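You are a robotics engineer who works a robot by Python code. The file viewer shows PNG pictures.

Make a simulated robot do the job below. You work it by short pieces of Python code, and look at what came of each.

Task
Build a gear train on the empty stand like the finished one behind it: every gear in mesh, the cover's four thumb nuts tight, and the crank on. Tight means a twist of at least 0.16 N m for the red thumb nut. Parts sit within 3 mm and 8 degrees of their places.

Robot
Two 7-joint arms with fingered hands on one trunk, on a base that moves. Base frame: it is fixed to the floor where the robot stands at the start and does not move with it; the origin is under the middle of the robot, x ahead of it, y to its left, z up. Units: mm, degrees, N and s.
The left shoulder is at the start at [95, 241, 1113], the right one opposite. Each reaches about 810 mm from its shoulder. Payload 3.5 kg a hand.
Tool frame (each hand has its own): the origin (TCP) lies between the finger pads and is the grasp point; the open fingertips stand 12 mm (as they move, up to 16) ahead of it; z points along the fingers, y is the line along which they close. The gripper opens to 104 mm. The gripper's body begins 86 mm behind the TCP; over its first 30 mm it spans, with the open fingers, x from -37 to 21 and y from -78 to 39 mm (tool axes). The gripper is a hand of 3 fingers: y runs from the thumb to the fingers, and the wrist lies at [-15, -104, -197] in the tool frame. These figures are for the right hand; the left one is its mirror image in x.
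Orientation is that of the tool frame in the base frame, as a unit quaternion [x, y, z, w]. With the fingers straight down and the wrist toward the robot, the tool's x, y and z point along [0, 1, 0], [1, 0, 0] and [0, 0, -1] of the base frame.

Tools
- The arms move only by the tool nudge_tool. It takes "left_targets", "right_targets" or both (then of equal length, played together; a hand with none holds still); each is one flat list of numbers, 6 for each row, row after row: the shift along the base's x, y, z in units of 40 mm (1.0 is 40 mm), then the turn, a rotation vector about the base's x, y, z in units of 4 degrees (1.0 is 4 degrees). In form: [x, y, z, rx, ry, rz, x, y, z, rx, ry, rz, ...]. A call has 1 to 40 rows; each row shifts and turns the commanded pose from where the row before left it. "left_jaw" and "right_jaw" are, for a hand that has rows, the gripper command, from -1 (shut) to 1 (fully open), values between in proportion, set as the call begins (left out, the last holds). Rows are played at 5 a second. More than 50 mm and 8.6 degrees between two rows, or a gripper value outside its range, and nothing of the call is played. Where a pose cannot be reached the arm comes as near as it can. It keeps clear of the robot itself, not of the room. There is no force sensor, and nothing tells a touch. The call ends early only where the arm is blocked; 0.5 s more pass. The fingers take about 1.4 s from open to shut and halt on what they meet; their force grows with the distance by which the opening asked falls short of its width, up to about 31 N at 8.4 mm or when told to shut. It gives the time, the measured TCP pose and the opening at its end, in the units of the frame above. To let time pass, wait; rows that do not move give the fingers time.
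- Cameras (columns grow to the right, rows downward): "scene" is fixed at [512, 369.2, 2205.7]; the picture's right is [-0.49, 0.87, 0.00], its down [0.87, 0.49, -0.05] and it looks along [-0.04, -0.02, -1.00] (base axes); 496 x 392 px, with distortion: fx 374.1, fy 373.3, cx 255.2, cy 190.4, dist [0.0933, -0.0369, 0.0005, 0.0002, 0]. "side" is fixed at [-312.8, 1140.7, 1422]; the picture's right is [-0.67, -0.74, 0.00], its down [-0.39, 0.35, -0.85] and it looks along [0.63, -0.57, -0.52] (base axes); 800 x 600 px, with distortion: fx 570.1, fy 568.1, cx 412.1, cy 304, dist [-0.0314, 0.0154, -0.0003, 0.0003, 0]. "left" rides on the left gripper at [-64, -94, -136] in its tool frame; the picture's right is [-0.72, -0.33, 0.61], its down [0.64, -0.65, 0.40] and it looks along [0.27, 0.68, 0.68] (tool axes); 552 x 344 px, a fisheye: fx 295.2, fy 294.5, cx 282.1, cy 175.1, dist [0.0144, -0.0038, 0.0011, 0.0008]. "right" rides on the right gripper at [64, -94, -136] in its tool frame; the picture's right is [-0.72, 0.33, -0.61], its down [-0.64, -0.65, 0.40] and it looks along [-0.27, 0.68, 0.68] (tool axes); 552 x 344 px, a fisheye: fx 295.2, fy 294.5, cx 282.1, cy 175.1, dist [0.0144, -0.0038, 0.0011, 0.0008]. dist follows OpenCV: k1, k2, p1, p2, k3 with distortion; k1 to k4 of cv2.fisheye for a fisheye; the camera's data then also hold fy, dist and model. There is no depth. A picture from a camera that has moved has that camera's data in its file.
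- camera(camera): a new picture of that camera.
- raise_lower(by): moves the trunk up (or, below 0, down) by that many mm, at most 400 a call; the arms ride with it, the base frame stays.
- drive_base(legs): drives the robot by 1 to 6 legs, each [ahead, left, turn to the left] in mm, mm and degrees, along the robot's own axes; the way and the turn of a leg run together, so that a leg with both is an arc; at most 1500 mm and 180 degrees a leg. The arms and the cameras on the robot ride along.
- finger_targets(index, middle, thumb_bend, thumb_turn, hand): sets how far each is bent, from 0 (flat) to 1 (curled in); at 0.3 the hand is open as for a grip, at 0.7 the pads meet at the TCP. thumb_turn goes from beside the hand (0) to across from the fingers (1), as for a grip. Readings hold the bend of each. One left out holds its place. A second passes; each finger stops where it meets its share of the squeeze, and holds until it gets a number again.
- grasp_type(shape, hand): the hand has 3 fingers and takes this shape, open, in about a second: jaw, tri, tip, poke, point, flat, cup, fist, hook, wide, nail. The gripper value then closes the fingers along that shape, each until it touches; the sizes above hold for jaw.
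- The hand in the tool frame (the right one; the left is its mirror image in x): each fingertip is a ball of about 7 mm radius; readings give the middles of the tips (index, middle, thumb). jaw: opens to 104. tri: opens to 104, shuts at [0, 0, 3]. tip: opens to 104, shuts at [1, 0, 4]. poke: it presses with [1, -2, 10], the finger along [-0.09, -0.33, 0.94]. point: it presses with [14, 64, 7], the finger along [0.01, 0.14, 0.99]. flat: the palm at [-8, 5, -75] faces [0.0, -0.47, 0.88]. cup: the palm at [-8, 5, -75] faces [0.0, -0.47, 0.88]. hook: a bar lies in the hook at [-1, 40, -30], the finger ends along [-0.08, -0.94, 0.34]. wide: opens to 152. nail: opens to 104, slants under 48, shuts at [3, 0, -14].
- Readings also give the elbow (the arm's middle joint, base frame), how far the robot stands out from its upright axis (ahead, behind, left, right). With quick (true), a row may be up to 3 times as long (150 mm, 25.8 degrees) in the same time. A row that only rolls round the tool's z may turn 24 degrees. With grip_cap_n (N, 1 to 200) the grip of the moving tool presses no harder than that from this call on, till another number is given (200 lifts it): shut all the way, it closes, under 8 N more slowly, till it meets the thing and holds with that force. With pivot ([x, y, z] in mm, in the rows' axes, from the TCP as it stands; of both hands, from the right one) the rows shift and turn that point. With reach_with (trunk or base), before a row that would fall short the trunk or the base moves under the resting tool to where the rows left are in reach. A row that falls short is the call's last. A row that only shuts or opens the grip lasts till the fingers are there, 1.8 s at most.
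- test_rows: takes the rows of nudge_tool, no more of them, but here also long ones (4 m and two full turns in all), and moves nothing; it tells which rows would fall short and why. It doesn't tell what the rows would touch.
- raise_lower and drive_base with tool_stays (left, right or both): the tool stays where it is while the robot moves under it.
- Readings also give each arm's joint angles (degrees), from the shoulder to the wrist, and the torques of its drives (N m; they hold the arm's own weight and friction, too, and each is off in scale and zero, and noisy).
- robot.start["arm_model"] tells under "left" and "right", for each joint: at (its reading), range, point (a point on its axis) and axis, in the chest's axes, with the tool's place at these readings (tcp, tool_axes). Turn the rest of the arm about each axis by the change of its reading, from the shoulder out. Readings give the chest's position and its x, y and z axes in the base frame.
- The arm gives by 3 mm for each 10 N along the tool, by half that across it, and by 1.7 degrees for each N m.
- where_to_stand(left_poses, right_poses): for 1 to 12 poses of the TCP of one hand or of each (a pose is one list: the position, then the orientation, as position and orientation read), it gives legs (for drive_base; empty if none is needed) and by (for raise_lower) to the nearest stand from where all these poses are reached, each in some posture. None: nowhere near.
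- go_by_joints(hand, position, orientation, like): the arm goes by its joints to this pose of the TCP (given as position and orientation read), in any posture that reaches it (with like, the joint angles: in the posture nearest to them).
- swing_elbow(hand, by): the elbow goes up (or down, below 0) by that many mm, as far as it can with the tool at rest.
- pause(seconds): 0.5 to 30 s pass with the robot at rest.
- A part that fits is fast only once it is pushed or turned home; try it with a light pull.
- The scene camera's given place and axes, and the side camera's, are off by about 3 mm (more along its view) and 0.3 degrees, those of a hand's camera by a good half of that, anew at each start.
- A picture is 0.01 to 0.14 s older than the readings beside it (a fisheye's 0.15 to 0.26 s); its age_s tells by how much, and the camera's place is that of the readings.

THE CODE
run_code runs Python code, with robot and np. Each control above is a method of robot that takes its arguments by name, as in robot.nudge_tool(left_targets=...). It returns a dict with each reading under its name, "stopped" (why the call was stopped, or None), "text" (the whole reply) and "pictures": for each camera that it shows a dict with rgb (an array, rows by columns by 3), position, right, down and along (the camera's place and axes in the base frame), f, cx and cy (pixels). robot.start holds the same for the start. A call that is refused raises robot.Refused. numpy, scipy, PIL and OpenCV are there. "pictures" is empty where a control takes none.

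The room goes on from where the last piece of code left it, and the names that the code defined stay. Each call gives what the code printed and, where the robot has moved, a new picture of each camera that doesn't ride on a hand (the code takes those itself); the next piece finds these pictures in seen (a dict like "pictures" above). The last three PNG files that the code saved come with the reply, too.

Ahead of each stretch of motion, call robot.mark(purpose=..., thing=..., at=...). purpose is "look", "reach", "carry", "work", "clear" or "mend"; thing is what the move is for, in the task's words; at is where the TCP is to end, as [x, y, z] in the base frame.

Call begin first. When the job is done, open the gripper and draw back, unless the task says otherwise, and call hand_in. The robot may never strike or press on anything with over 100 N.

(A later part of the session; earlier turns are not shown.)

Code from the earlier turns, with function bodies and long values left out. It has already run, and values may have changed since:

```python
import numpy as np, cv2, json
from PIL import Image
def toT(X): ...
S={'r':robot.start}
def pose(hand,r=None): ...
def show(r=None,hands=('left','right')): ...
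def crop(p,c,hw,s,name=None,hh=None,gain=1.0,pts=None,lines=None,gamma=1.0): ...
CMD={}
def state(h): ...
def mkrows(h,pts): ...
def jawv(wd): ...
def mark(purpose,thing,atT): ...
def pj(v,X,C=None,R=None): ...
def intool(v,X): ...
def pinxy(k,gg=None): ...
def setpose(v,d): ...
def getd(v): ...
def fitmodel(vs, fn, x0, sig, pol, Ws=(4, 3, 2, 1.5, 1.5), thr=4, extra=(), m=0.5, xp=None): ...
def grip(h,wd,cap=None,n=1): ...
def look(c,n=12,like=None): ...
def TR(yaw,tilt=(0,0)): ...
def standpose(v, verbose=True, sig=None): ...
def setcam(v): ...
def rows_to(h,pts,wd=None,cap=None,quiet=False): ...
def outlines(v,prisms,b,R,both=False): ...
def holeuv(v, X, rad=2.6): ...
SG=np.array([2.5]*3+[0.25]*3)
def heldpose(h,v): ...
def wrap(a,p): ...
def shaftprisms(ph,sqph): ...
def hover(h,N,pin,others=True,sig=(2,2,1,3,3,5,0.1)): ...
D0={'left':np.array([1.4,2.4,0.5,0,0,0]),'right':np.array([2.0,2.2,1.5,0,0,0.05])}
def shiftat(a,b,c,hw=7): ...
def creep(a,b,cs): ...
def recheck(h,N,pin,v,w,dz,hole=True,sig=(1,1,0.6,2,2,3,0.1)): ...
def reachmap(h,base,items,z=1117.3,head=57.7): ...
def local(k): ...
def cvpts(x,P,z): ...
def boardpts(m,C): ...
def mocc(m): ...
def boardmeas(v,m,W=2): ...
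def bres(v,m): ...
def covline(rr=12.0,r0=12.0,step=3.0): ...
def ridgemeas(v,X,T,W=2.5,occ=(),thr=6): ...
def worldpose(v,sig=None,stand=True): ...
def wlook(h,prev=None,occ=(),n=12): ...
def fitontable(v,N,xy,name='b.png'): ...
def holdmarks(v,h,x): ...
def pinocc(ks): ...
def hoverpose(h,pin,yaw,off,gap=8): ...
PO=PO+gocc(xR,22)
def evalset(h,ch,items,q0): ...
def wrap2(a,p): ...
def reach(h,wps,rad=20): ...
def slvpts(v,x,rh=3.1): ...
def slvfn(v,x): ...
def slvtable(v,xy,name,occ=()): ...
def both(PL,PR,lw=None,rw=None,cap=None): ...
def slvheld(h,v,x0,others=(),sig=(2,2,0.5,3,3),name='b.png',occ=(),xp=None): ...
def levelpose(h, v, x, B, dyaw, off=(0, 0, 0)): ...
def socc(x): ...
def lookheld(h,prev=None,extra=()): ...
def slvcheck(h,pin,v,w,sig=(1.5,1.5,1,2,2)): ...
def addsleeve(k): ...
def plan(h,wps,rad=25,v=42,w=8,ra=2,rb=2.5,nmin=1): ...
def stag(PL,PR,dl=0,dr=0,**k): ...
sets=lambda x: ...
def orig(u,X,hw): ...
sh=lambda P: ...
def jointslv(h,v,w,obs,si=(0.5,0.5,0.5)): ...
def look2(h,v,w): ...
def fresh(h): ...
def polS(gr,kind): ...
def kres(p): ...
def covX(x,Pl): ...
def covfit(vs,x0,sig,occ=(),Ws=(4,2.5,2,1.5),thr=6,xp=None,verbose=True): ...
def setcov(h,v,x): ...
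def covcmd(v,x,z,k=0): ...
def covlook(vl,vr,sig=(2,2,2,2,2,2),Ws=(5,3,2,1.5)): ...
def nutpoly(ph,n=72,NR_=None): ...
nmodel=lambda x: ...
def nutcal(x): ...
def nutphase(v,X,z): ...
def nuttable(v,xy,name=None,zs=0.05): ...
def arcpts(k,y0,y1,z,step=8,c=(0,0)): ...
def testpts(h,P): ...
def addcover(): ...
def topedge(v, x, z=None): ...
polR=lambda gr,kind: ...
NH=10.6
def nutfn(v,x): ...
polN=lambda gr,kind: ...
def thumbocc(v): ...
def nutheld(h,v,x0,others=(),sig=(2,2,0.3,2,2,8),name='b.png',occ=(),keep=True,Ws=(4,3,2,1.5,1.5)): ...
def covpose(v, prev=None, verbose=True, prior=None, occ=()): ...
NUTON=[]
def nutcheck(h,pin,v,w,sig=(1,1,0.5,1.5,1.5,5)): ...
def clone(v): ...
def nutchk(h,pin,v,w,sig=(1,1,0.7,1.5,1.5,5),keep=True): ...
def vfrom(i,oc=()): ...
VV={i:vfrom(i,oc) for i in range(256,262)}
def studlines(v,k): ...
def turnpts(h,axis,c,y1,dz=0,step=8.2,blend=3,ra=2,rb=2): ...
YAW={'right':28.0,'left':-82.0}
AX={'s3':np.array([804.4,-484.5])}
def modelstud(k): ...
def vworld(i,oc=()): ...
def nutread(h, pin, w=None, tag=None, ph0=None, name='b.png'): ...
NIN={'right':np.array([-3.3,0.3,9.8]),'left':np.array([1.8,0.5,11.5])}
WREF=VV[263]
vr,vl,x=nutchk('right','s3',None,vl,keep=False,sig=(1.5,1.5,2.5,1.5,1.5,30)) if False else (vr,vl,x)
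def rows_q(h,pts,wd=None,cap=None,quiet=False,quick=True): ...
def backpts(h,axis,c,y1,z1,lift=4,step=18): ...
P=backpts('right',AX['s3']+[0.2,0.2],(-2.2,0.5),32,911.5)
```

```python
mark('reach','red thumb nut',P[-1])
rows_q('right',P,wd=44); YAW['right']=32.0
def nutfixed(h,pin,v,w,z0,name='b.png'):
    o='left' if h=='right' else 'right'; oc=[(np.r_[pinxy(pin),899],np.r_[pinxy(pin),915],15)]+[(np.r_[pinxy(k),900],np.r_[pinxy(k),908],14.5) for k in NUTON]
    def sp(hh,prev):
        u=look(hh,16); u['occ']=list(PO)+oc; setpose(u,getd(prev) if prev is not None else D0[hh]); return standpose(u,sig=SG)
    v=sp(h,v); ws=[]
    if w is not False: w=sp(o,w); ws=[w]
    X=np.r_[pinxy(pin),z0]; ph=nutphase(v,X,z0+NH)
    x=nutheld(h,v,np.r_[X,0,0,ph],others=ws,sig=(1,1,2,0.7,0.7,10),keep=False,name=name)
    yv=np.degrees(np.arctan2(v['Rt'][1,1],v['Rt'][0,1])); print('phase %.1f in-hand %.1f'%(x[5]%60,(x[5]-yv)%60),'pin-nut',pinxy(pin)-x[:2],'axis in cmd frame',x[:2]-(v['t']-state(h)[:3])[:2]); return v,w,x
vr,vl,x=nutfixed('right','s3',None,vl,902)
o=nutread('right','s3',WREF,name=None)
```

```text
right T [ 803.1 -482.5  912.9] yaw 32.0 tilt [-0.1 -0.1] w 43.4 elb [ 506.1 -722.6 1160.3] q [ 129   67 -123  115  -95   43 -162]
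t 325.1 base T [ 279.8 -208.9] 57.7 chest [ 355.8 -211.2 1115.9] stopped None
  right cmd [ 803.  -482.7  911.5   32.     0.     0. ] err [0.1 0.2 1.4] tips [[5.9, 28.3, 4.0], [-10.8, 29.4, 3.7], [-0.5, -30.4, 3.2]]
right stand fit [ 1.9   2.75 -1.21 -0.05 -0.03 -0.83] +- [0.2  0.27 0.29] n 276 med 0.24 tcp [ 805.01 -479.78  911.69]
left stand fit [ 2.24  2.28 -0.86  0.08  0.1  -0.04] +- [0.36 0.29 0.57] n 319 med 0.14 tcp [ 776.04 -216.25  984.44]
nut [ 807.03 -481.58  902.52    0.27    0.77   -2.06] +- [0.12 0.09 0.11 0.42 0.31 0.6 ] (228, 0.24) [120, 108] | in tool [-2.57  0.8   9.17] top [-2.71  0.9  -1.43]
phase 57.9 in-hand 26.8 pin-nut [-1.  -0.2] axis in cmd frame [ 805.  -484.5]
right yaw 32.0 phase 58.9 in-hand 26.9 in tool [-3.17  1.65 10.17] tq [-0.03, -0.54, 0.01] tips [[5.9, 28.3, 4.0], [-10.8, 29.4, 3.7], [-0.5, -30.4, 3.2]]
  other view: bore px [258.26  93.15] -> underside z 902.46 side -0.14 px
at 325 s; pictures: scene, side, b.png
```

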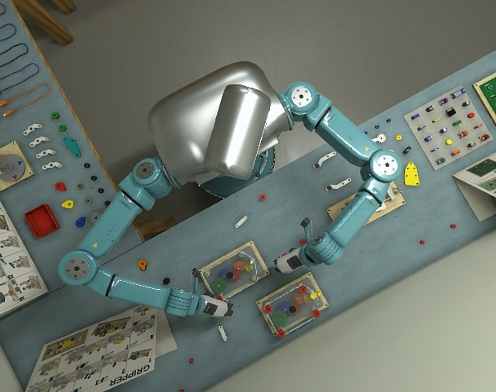

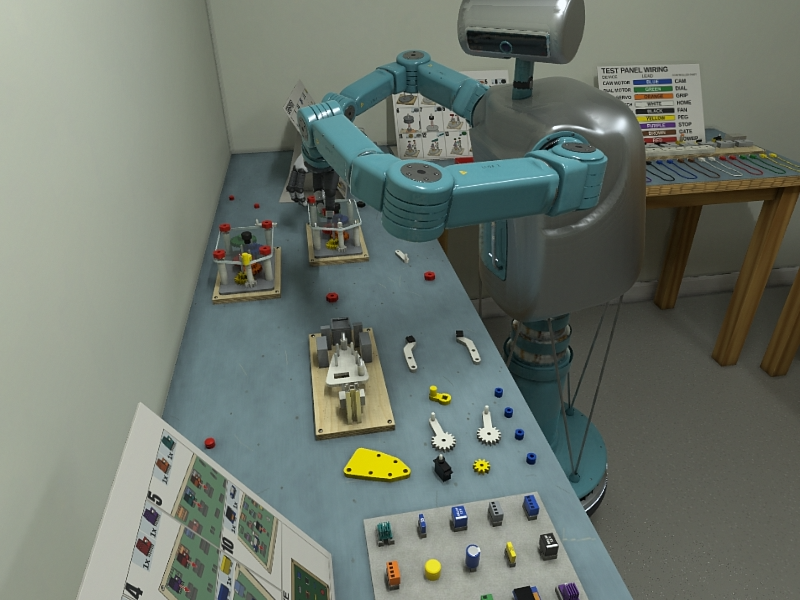

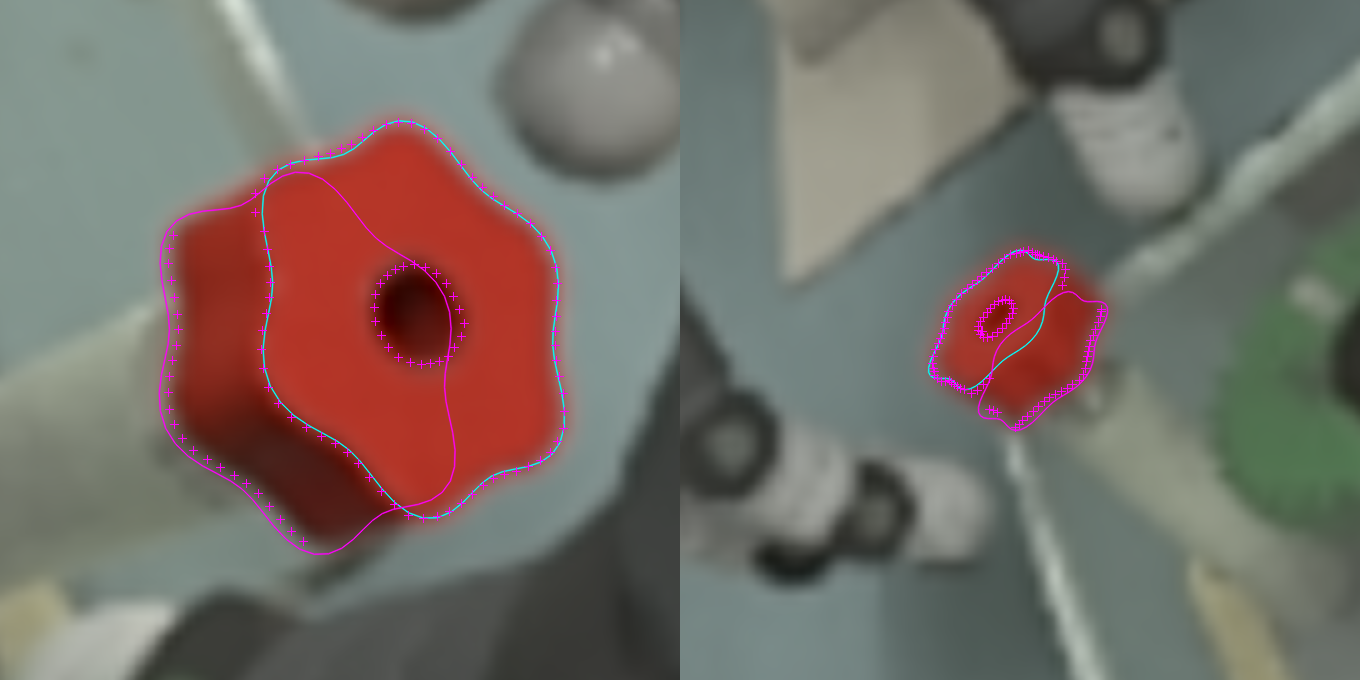

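```python
AX['s3']=np.array([804.8,-484.3])
mark('work','red thumb nut',state('right'))
grip('right',0,cap=16)
o=nutread('right','s3',WREF,name=None)
P=turnpts('right',AX['s3'],(-2.5,0.6),-152,dz=-0.6)
rows_to('right',P); YAW['right']=-152.0
o=nutread('right','s3',WREF)
```

```text
right T [ 802.4 -482.6  910.8] yaw 31.8 tilt [-0.2  0. ] w 16.1 elb [ 506.1 -722.6 1160.3] q [ 129   67 -123  115  -95   43 -162]
t 326.6 base T [ 279.8 -208.9] 57.7 chest [ 355.5 -211.2 1115.9] stopped None
tips [[5.8, 16.2, 4.4], [-10.7, 14.2, 4.0], [0.0, -17.4, 3.0]] bend [0.63, 0.63, 0.64, 1.0]
right yaw 31.9 phase 57.0 in-hand 25.2 in tool [-2.93  0.29 10.01] tq [-0.23, -0.58, 0.02] tips [[5.8, 16.2, 4.4], [-10.7, 14.2, 4.0], [0.0, -17.4, 3.0]]
  other view: bore px [258.22  92.97] -> underside z 902.70 side -0.03 px
right T [ 806.  -487.3  911.4] yaw -152.1 tilt [0.1 0.1] w 17.1 elb [ 652.4 -554.8 1169.7] q [ 116   25 -120   66  -63  111    7]
t 332.0 base T [ 279.8 -208.9] 57.7 chest [ 355.1 -212.1 1118.7] stopped None
  right cmd [ 806.5 -486.2  910.9 -152.     0.     0. ] err [-0.5 -1.1  0.5] tips [[6.7, 12.5, 2.5], [-10.7, 14.2, 4.0], [1.5, -15.8, 3.7]]
right yaw -152.0 phase 58.4 in-hand 30.5 in tool [-4.2   1.66  9.88] tq [0.84, 0.79, -0.04] tips [[6.7, 12.5, 2.5], [-10.7, 14.2, 4.0], [1.5, -15.8, 3.7]]
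  other view: bore px [258.78  92.89] -> underside z 902.08 side 0.39 px
at 332 s; pictures: scene, side, b.png
```

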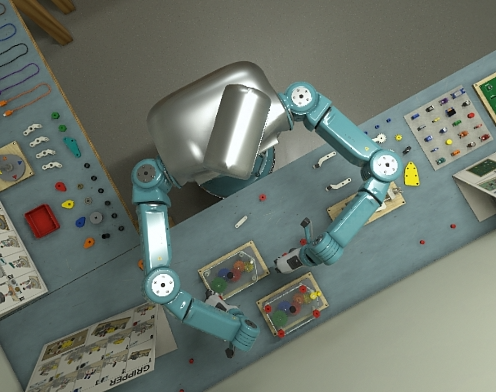

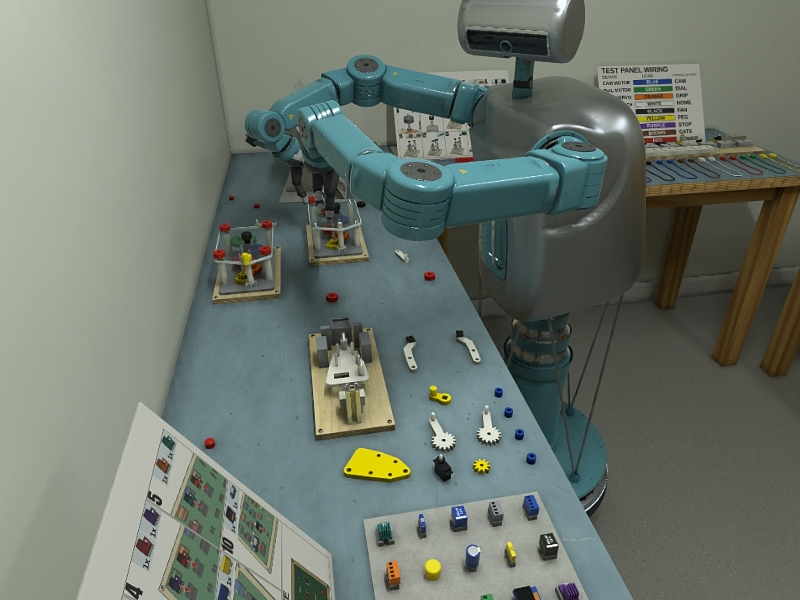

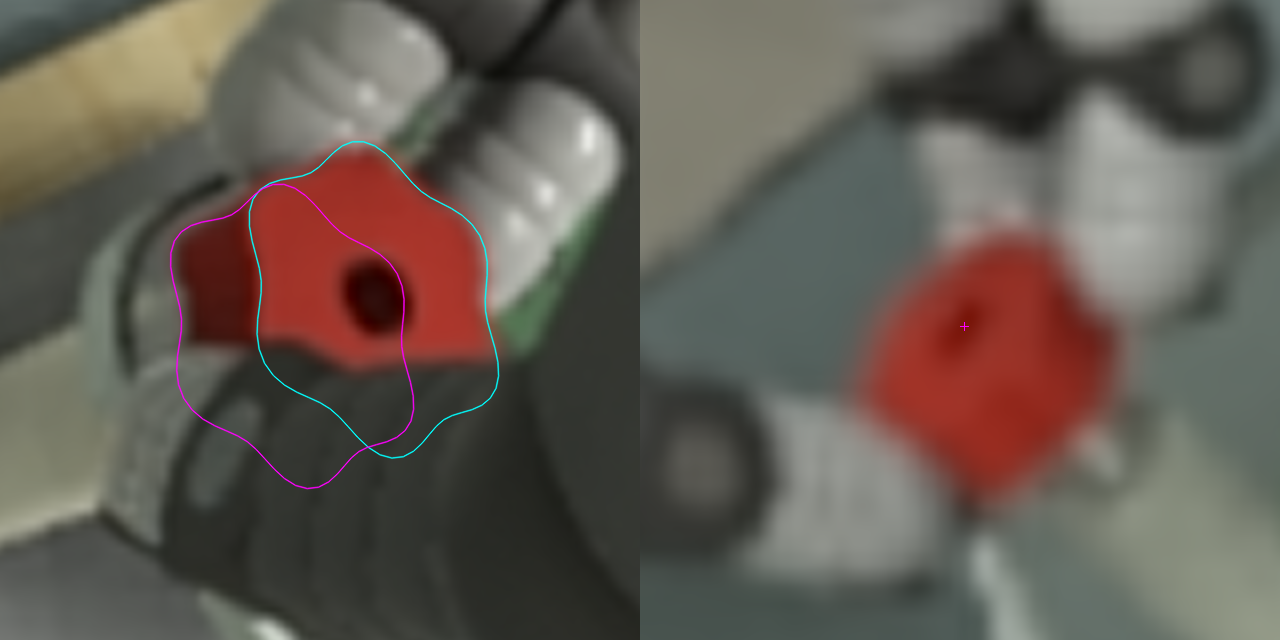

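```python
AX['s3']=np.array([804.2,-484.0]); CC={'right':(-1.7,0.2)}
P=turnpts('right',AX['s3'],CC['right'],-242,dz=-0.3)
rows_to('right',P); YAW['right']=-242.0
o=nutread('right','s3',None)
```

```text
right T [ 801.  -486.5  911.5] yaw 117.8 tilt [-0.1  0.4] w 16.6 elb [ 601.6 -647.8 1164. ] q [ 118   45 -119   72  -36   83   78]
t 334.9 base T [ 279.8 -208.9] 57.7 chest [ 355.4 -212.7 1116.1] stopped None
  right cmd [ 802.8 -485.   910.6  118.     0.     0. ] err [-1.8 -1.5  0.9] tips [[6.3, 12.2, 2.9], [-10.7, 14.2, 4.0], [0.2, -15.9, 3.2]]
right yaw 117.9 phase 31.3 in-hand 33.4 in tool [-4.7   0.9   9.94] tq [1.49, -0.27, 0.03] tips [[6.3, 12.2, 2.9], [-10.7, 14.2, 4.0], [0.2, -15.9, 3.2]]
at 335 s; pictures: scene, side, b.png
```

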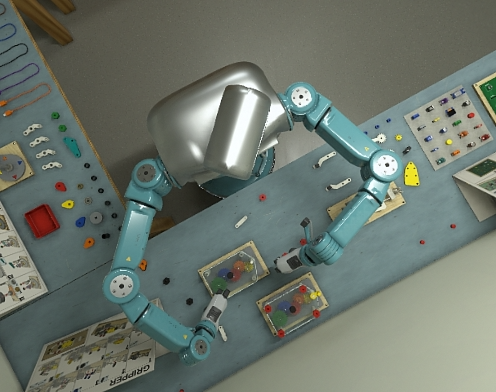

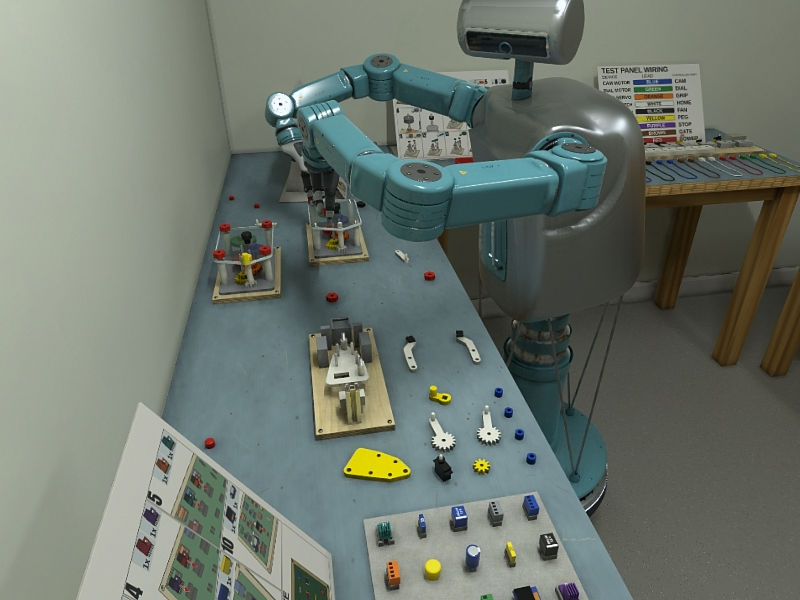

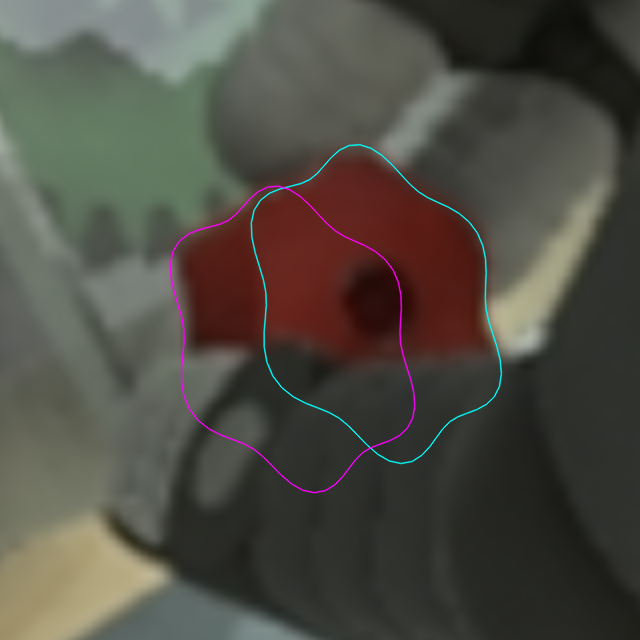

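```python
P=turnpts('right',AX['s3']+[0.3,0.3],(-2.3,0.3),-314,dz=-0.2)
rows_to('right',P); YAW['right']=-314.0
o=nutread('right','s3',WREF)
```

```text
right T [ 800.7 -481.1  912.1] yaw 46.0 tilt [0.1 0.2] w 16.8 elb [ 509.8 -719.3 1167.9] q [ 130   65 -126  109  -76   40  170]
t 337.5 base T [ 279.8 -208.9] 57.7 chest [ 356.  -211.7 1117. ] stopped None
  right cmd [ 802.6 -482.3  910.4   46.     0.     0. ] err [-2.   1.2  1.7] tips [[6.0, 13.3, 2.6], [-10.7, 14.2, 4.0], [1.5, -16.0, 2.6]]
right yaw 46.0 phase 17.3 in-hand 31.3 in tool [-5.12  0.89  9.89] tq [-0.31, -1.08, -0.03] tips [[6.0, 13.3, 2.6], [-10.7, 14.2, 4.0], [1.5, -16.0, 2.6]]
  other view: bore px [258.69  93.95] -> underside z 901.07 side -0.47 px
at 338 s; pictures: scene, side, b.png
```

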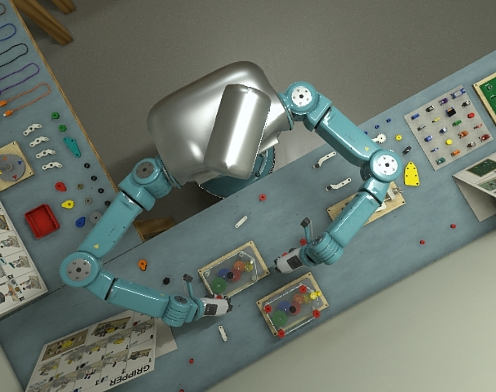

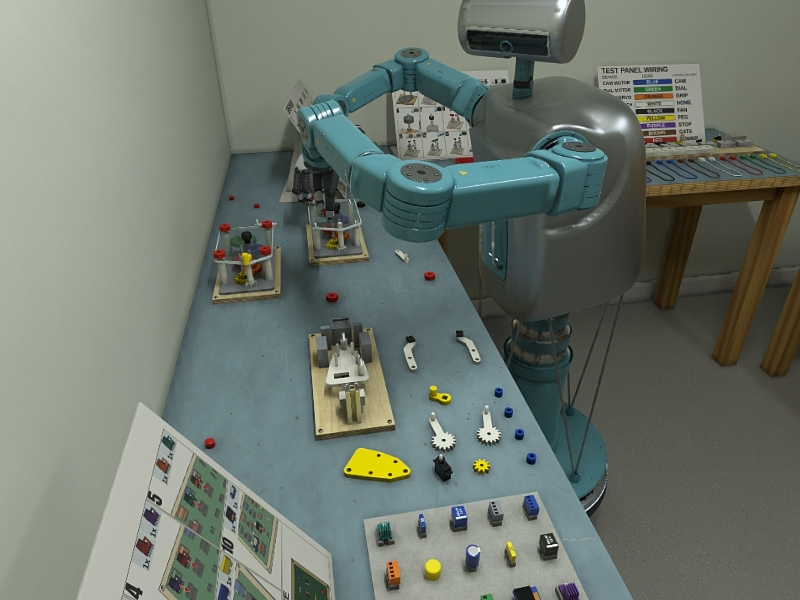

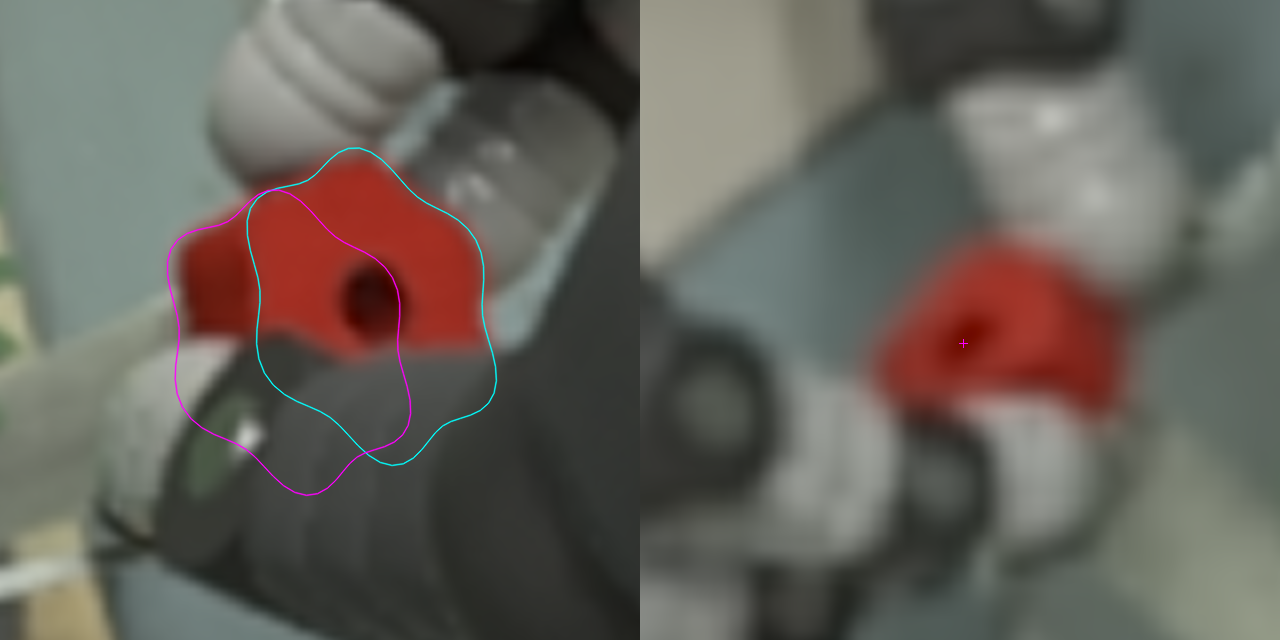

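```python
P=backpts('right',np.array([804.8,-484.3]),(-2.3,0.5),15,910.6); mark('reach','red thumb nut',P[-1])
rows_q('right',P,wd=44); YAW['right']=15.0
vr,vl,x=nutfixed('right','s3',None,vl,901)
o=nutread('right','s3',WREF,name=None)
```

```text
right T [ 802.3 -482.2  912. ] yaw 15.2 tilt [-0.1 -0.3] w 41.4 elb [ 509.8 -719.3 1167.9] q [ 128   65 -123  120 -113   49 -131]
t 343.5 base T [ 279.8 -208.9] 57.7 chest [ 353.9 -212.7 1120. ] stopped None
  right cmd [ 803.7 -482.2  910.6   15.     0.     0. ] err [-1.4  0.   1.4] tips [[5.6, 28.9, 4.3], [-12.5, 29.1, 3.3], [0.2, -29.0, 3.4]]
right stand fit [ 2.7   2.49  0.54  0.21  0.01 -1.09] +- [0.22 0.25 0.24] n 205 med 0.16 tcp [ 805.01 -479.71  912.54]
left stand fit [ 1.2   1.82 -0.25  0.07  0.06 -0.04] +- [0.34 0.31 0.58] n 320 med 0.13 tcp [ 775.57 -216.47  984.65]
nut [ 807.46 -482.81  900.76    0.03    0.31   17.76] +- [0.13 0.1  0.13 0.39 0.34 0.59] (237, 0.25) [120, 117] | in tool [-3.61  1.56 11.78] top [-3.62  1.67  1.19]
phase 17.8 in-hand 3.7 pin-nut [-1.4  1. ] axis in cmd frame [ 806.2 -485.3]
right yaw 15.2 phase 19.0 in-hand 3.8 in tool [-2.82  0.4  10.28] tq [-0.21, -0.47, 0.0] tips [[5.6, 28.9, 4.3], [-12.5, 29.1, 3.3], [0.2, -29.0, 3.4]]
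  other view: bore px [258.55  93.87] -> underside z 901.33 side -0.50 px
at 344 s; pictures: scene, side, b.png
```

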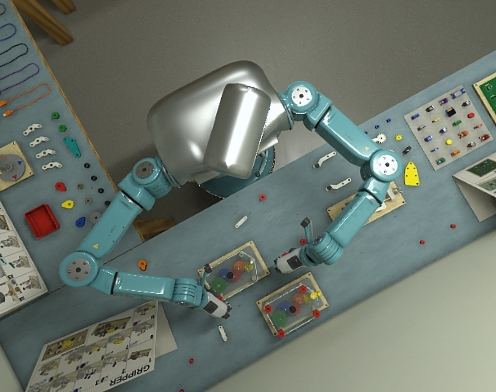

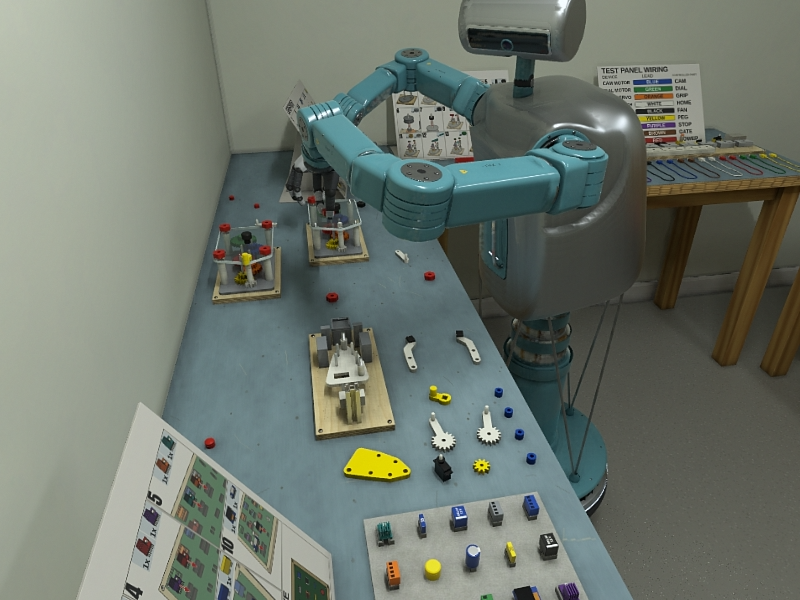

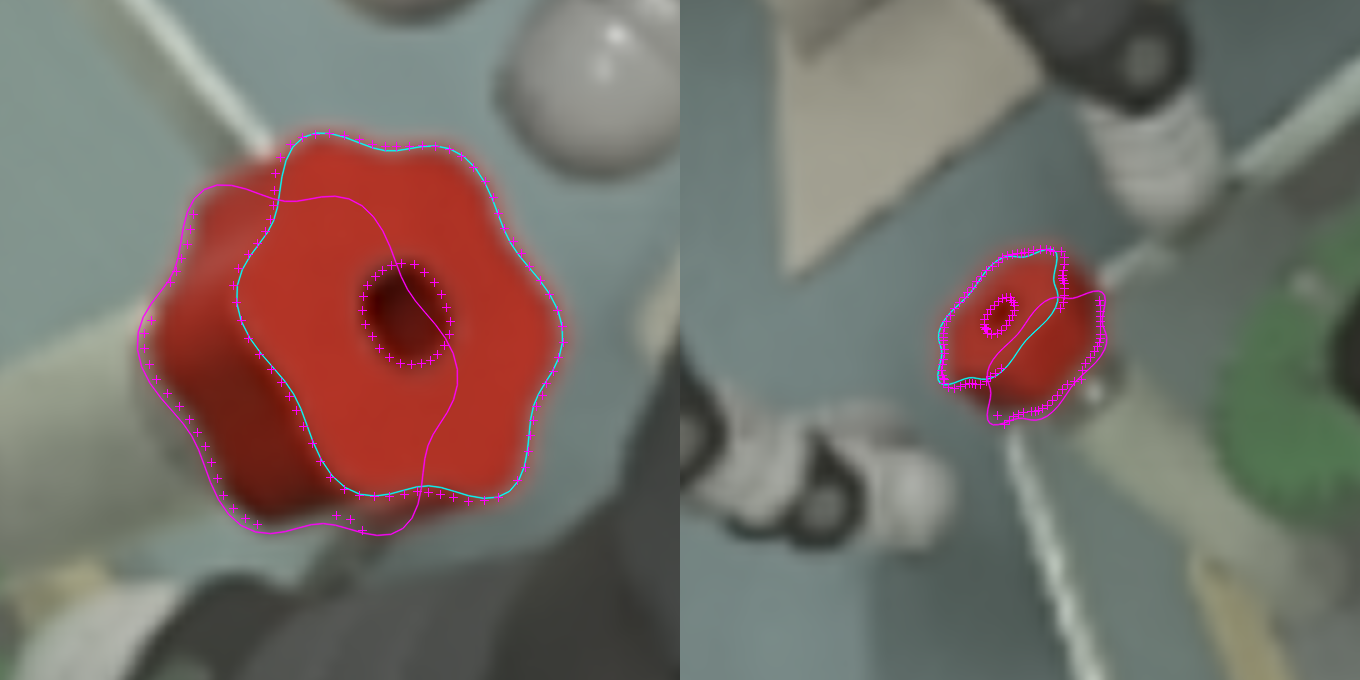

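```python
mark('work','red thumb nut',state('right'))
grip('right',0,cap=22)
o=nutread('right','s3',None,name=None); rel0=o['rel']
AX['s3']=np.array([804.6,-484.2])
def turnstep(h,pin,dy,c,dz=None,name='b.png',**k):
    y1=YAW[h]-dy; P=turnpts(h,AX[pin],c,y1,dz=-1.35*dy/360 if dz is None else dz,**k); rows_to(h,P,quiet=True); YAW[h]=y1
    if S['r']['stopped']: raise RuntimeError('stopped')
    print('cmd',state(h)[:3],'yaw',y1,'err',toT(pose(h)[0])-CMD[h][0],'w',S['r'][h+'_grip_width'])
    return nutread(h,pin,None,name=name)
o=turnstep('right','s3',90,(-2.4,0.4))
```

```text
right T [ 803.2 -481.7  912.4] yaw 14.9 tilt [ 0.  -0.4] w 15.3 elb [ 513.  -716.6 1169.3] q [ 128   65 -123  120 -113   49 -131]
t 345.1 base T [ 279.8 -208.9] 57.7 chest [ 353.8 -212.4 1120. ] stopped None
tips [[7.3, 13.2, 4.5], [-10.7, 15.1, 3.9], [1.3, -15.2, 3.2]] bend [0.65, 0.64, 0.63, 1.0]
right yaw 15.0 phase 19.2 in-hand 4.2 in tool [-3.32 -0.04 10.05] tq [-0.55, 0.09, -0.04] tips [[7.3, 13.2, 4.5], [-10.7, 15.1, 3.9], [1.3, -15.2, 3.2]]
cmd [ 806.8 -483.2  910.3] yaw -75.0 err [1.1 1.2 1.6] w 13.4
right yaw -74.7 phase 55.8 in-hand 10.6 in tool [-5.33  0.51  9.82] tq [1.12, 1.4, -0.22] tips [[7.8, 10.5, 3.4], [-11.7, 16.1, 4.3], [1.0, -14.8, 2.8]]
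at 348 s; pictures: scene, side, b.png
```

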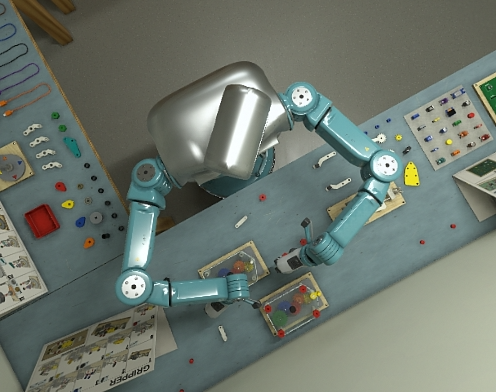

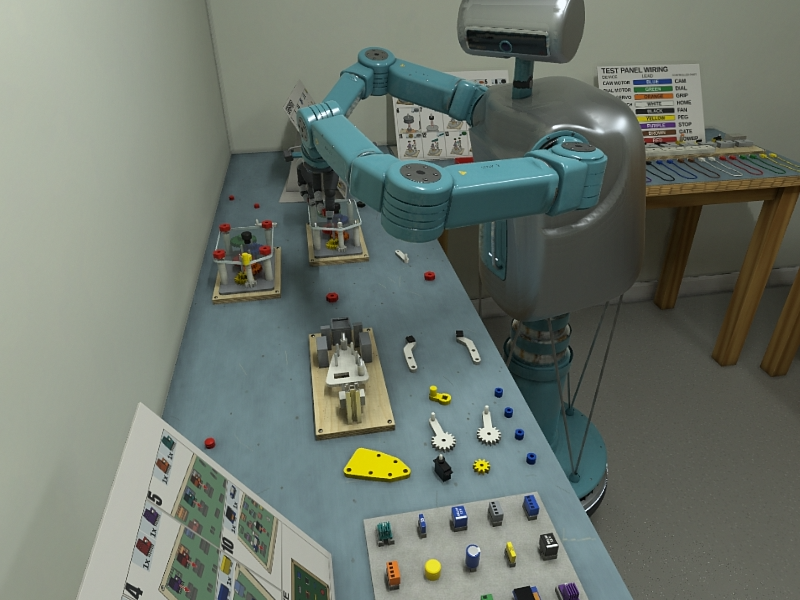

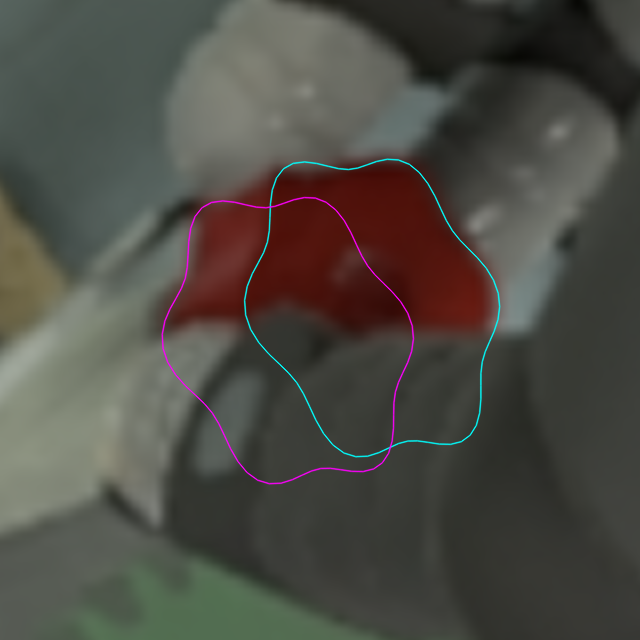

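```python
o=turnstep('right','s3',45,(-1.2,0.4))
```

```text
cmd [ 805.8 -484.5  910.1] yaw -120.0 err [ 2.2 -1.4  2.2] w 13.8
right yaw -120.1 phase 8.0 in-hand 8.1 in tool [-4.83  0.06  9.8 ] tq [1.94, 0.8, -0.28] tips [[7.8, 10.5, 3.4], [-11.1, 15.3, 2.9], [1.8, -15.1, 2.5]]
at 350 s; pictures: scene, side, b.png
```

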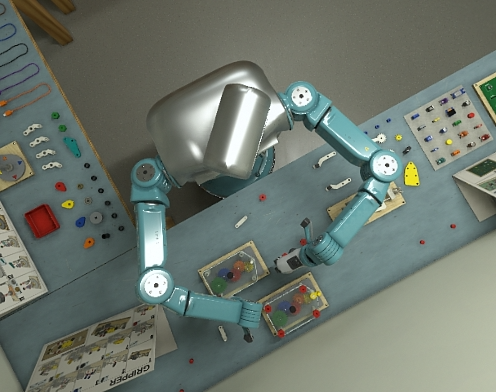

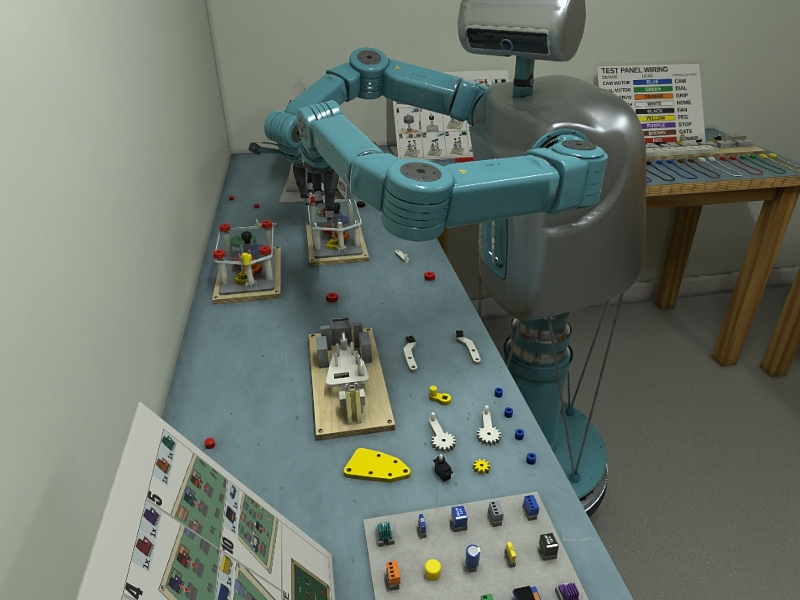

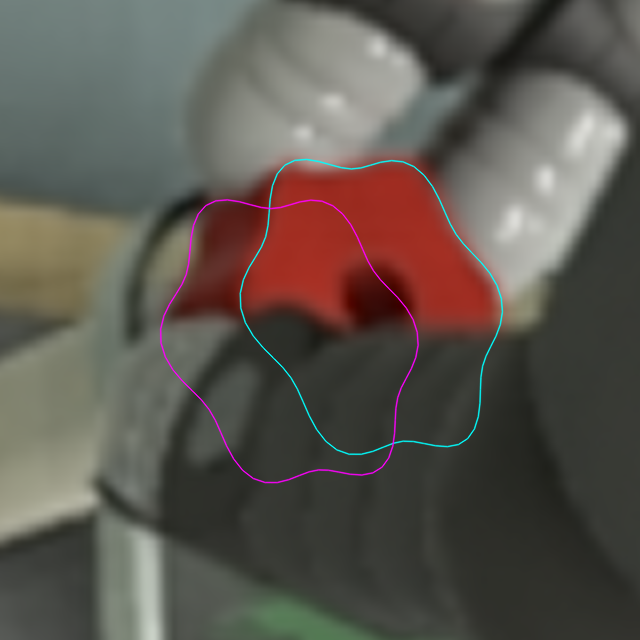

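```python
o=turnstep('right','s3',45,(-2.6,0.4),dz=0)
```

```text
cmd [ 805.7 -486.6  910.1] yaw -165.0 err [ 1.2 -4.7  2.5] w 14.4
right yaw -165.0 phase 18.9 in-hand 3.9 in tool [-6.44  0.03  9.85] tq [1.89, 0.52, -0.21] tips [[6.1, 9.4, 2.7], [-11.1, 15.3, 2.9], [-0.1, -15.4, 2.3]]
at 352 s; pictures: scene, side, b.png
```

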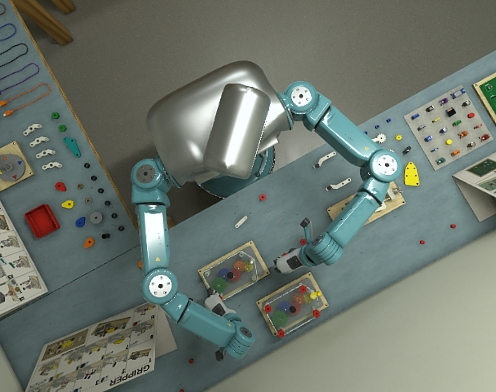

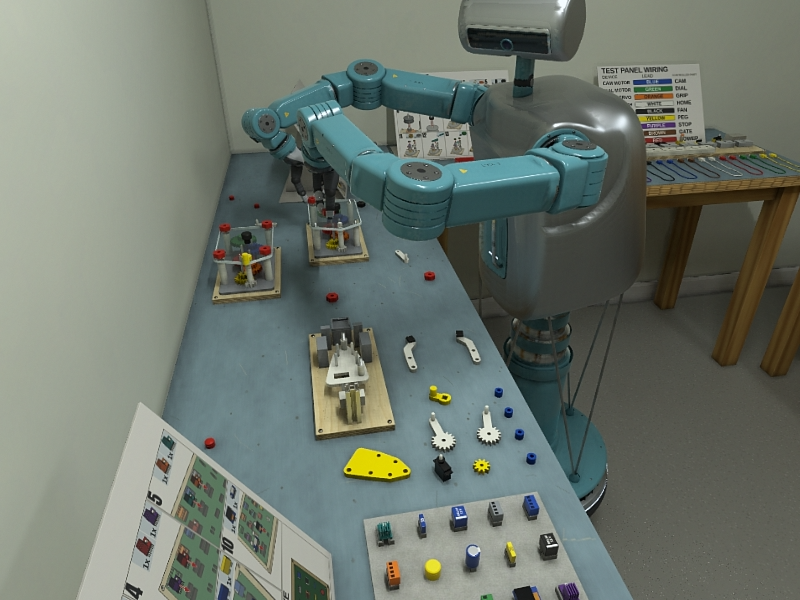

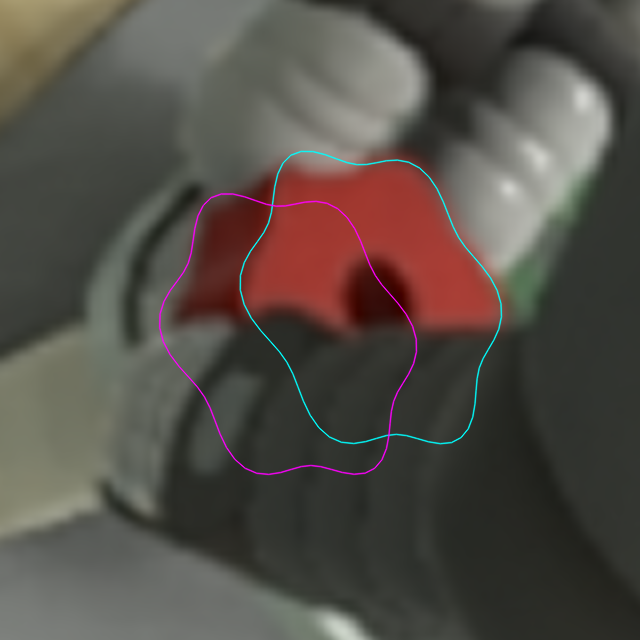

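```python
s=state('right'); s[3]=YAW['right']; s1=s.copy(); s1[:2]=np.array([804.0,-483.8])-(TR(s[3])@np.r_[-1.0,0.4,0])[:2]; s1[2]=910.4
mark('mend','red thumb nut',s1)
rows_to('right',[s+(s1-s)*0.5,s1],wd=32)
o=nutread('right','s3',WREF)
vr,vl,x=nutfixed('right','s3',None,vl,900.3,name='a.png')
```

```text
right T [ 802.7 -485.8  912.3] yaw -164.7 tilt [-0.1 -0.2] w 33.7 elb [ 652.1 -561.  1158.8] q [ 114   26 -116   62  -60  113   17]
t 353.6 base T [ 279.8 -208.9] 57.7 chest [ 354.6 -212.  1120.9] stopped None
  right cmd [ 804.6 -484.7  910.4 -165.     0.     0. ] err [-2.  -1.1  1.9] tips [[6.0, 23.3, 4.5], [-10.4, 22.6, 2.9], [0.2, -25.3, 2.7]]
right yaw -164.7 phase 20.1 in-hand 4.7 in tool [-0.07 -0.86 10.16] tq [0.02, 0.48, 0.03] tips [[6.0, 23.3, 4.5], [-10.4, 22.6, 2.9], [0.2, -25.3, 2.7]]
  other view: bore px [259.05  93.44] -> underside z 901.17 side 0.15 px
right stand fit [ 2.34  4.14 -0.96 -0.08  0.03 -0.08] +- [0.23 0.26 0.73] n 133 med 0.06 tcp [ 805.01 -481.62  911.34]
left stand fit [ 1.56  1.23 -0.39  0.07  0.1  -0.05] +- [0.35 0.29 0.56] n 321 med 0.13 tcp [ 775.98 -216.2   984.51]
nut [ 805.92 -481.36  901.23   -0.1    -0.51   20.19] +- [0.1  0.08 0.08 0.4  0.34 0.58] (231, 0.2) [115, 116] | in tool [-0.04 -0.93 10.11] top [-0.05 -0.86 -0.49]
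phase 20.2 in-hand 5.0 pin-nut [ 0.1 -0.4] axis in cmd frame [ 805.6 -484.4]
at 354 s; pictures: scene, side, b.png, a.png
```

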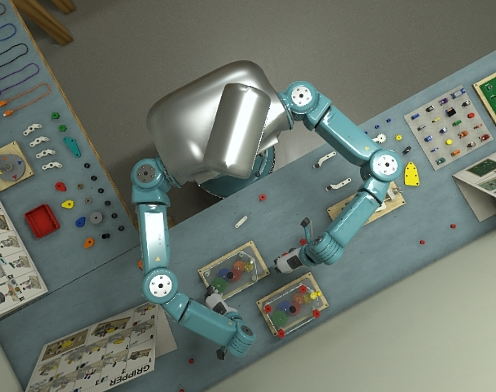

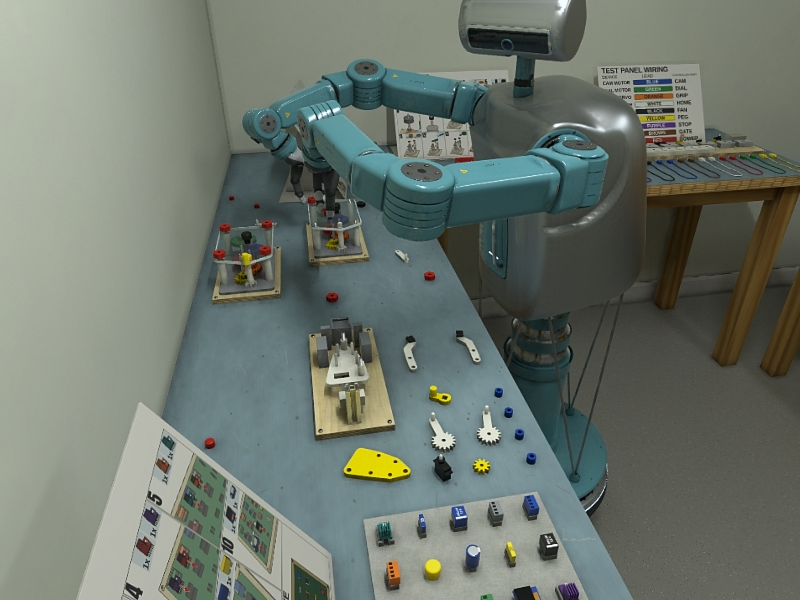

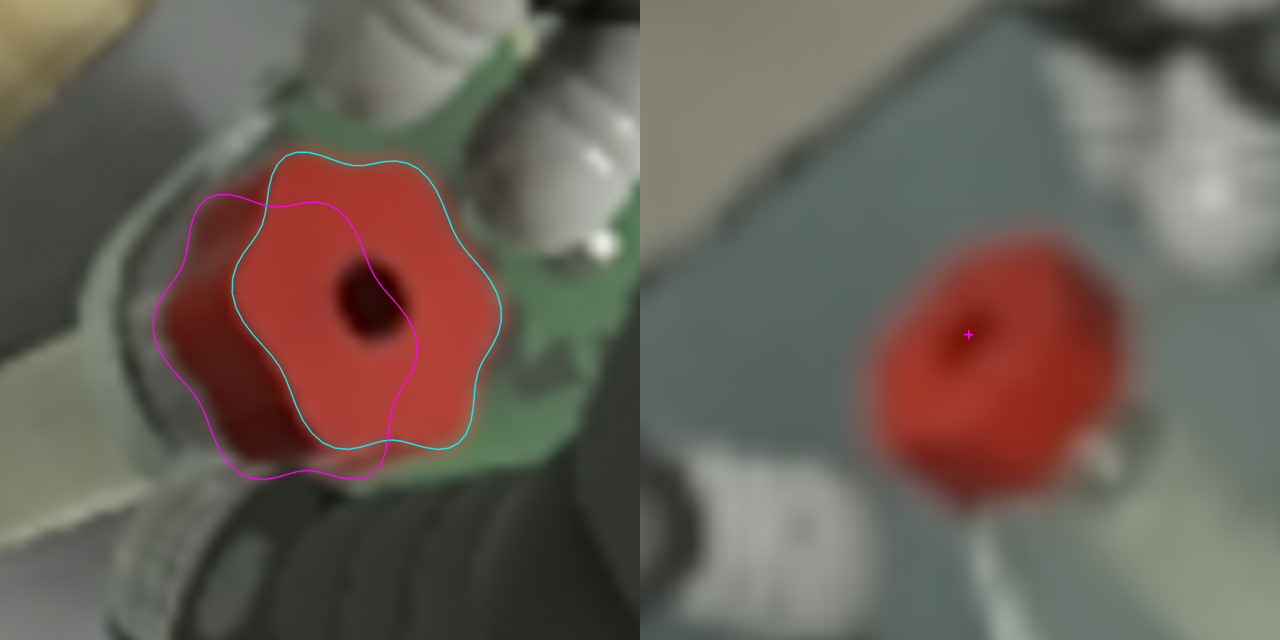

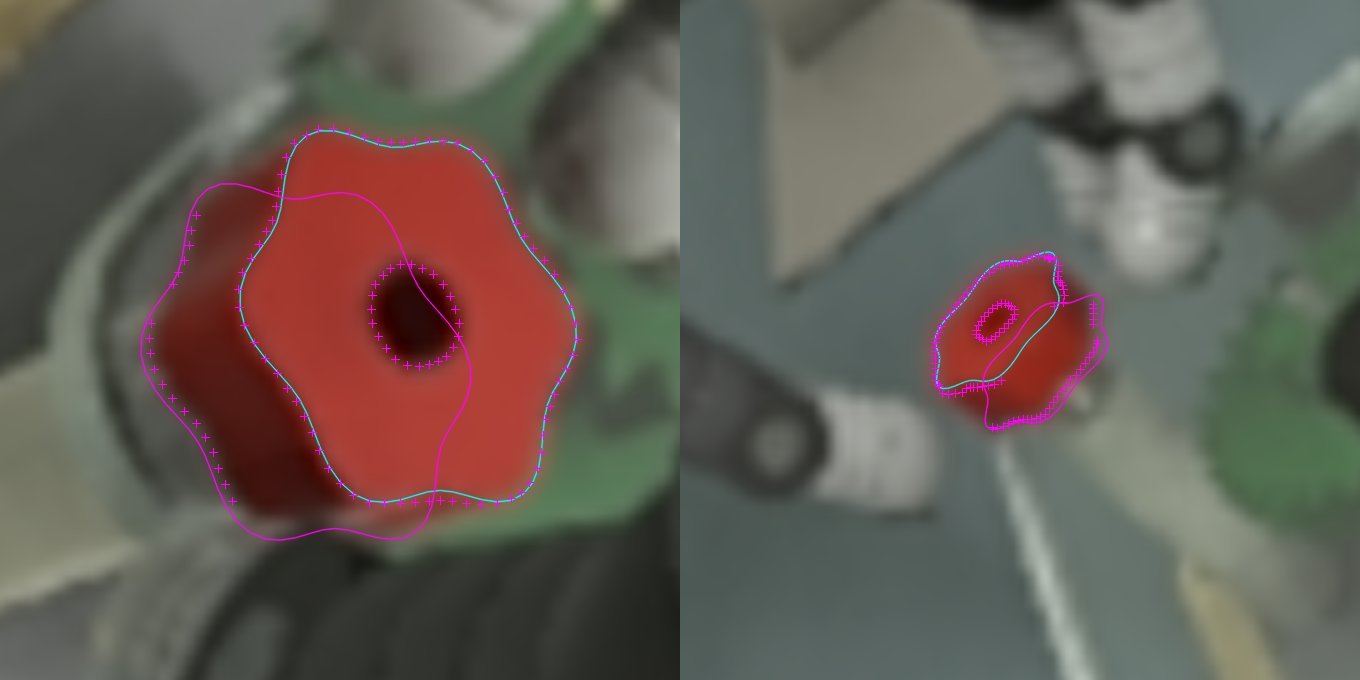

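```python
mark('work','red thumb nut',state('right'))
grip('right',11.5,cap=22)
o=nutread('right','s3',None,name=None)
o=turnstep('right','s3',90,(-1.3,0.3),dz=0)
```

```text
right T [ 805.1 -484.6  912.2] yaw -164.8 tilt [-0.1 -0.2] w 16.3 elb [ 655.1 -559.8 1161.7] q [ 114   26 -116   62  -60  113   17]
t 354.9 base T [ 279.8 -208.9] 57.7 chest [ 354.8 -211.9 1120.8] stopped None
tips [[6.1, 14.9, 3.9], [-10.7, 12.8, 3.7], [-1.2, -17.0, 3.0]] bend [0.65, 0.66, 0.62, 1.0]
right yaw -164.8 phase 20.0 in-hand 4.7 in tool [-1.11  0.17 10.02] tq [0.16, 1.13, 0.14] tips [[6.1, 14.9, 3.9], [-10.7, 12.8, 3.7], [-1.2, -17.0, 3.0]]
cmd [ 803.4 -484.8  910.4] yaw -255.0 err [-0.4 -0.4  0.9] w 15.5
right yaw 104.9 phase 50.9 in-hand 5.9 in tool [-1.59  0.07 10.08] tq [0.83, 0.7, 0.18] tips [[6.1, 14.9, 3.9], [-11.7, 12.9, 4.1], [-0.3, -16.7, 2.4]]
at 358 s; pictures: scene, side, b.png
```

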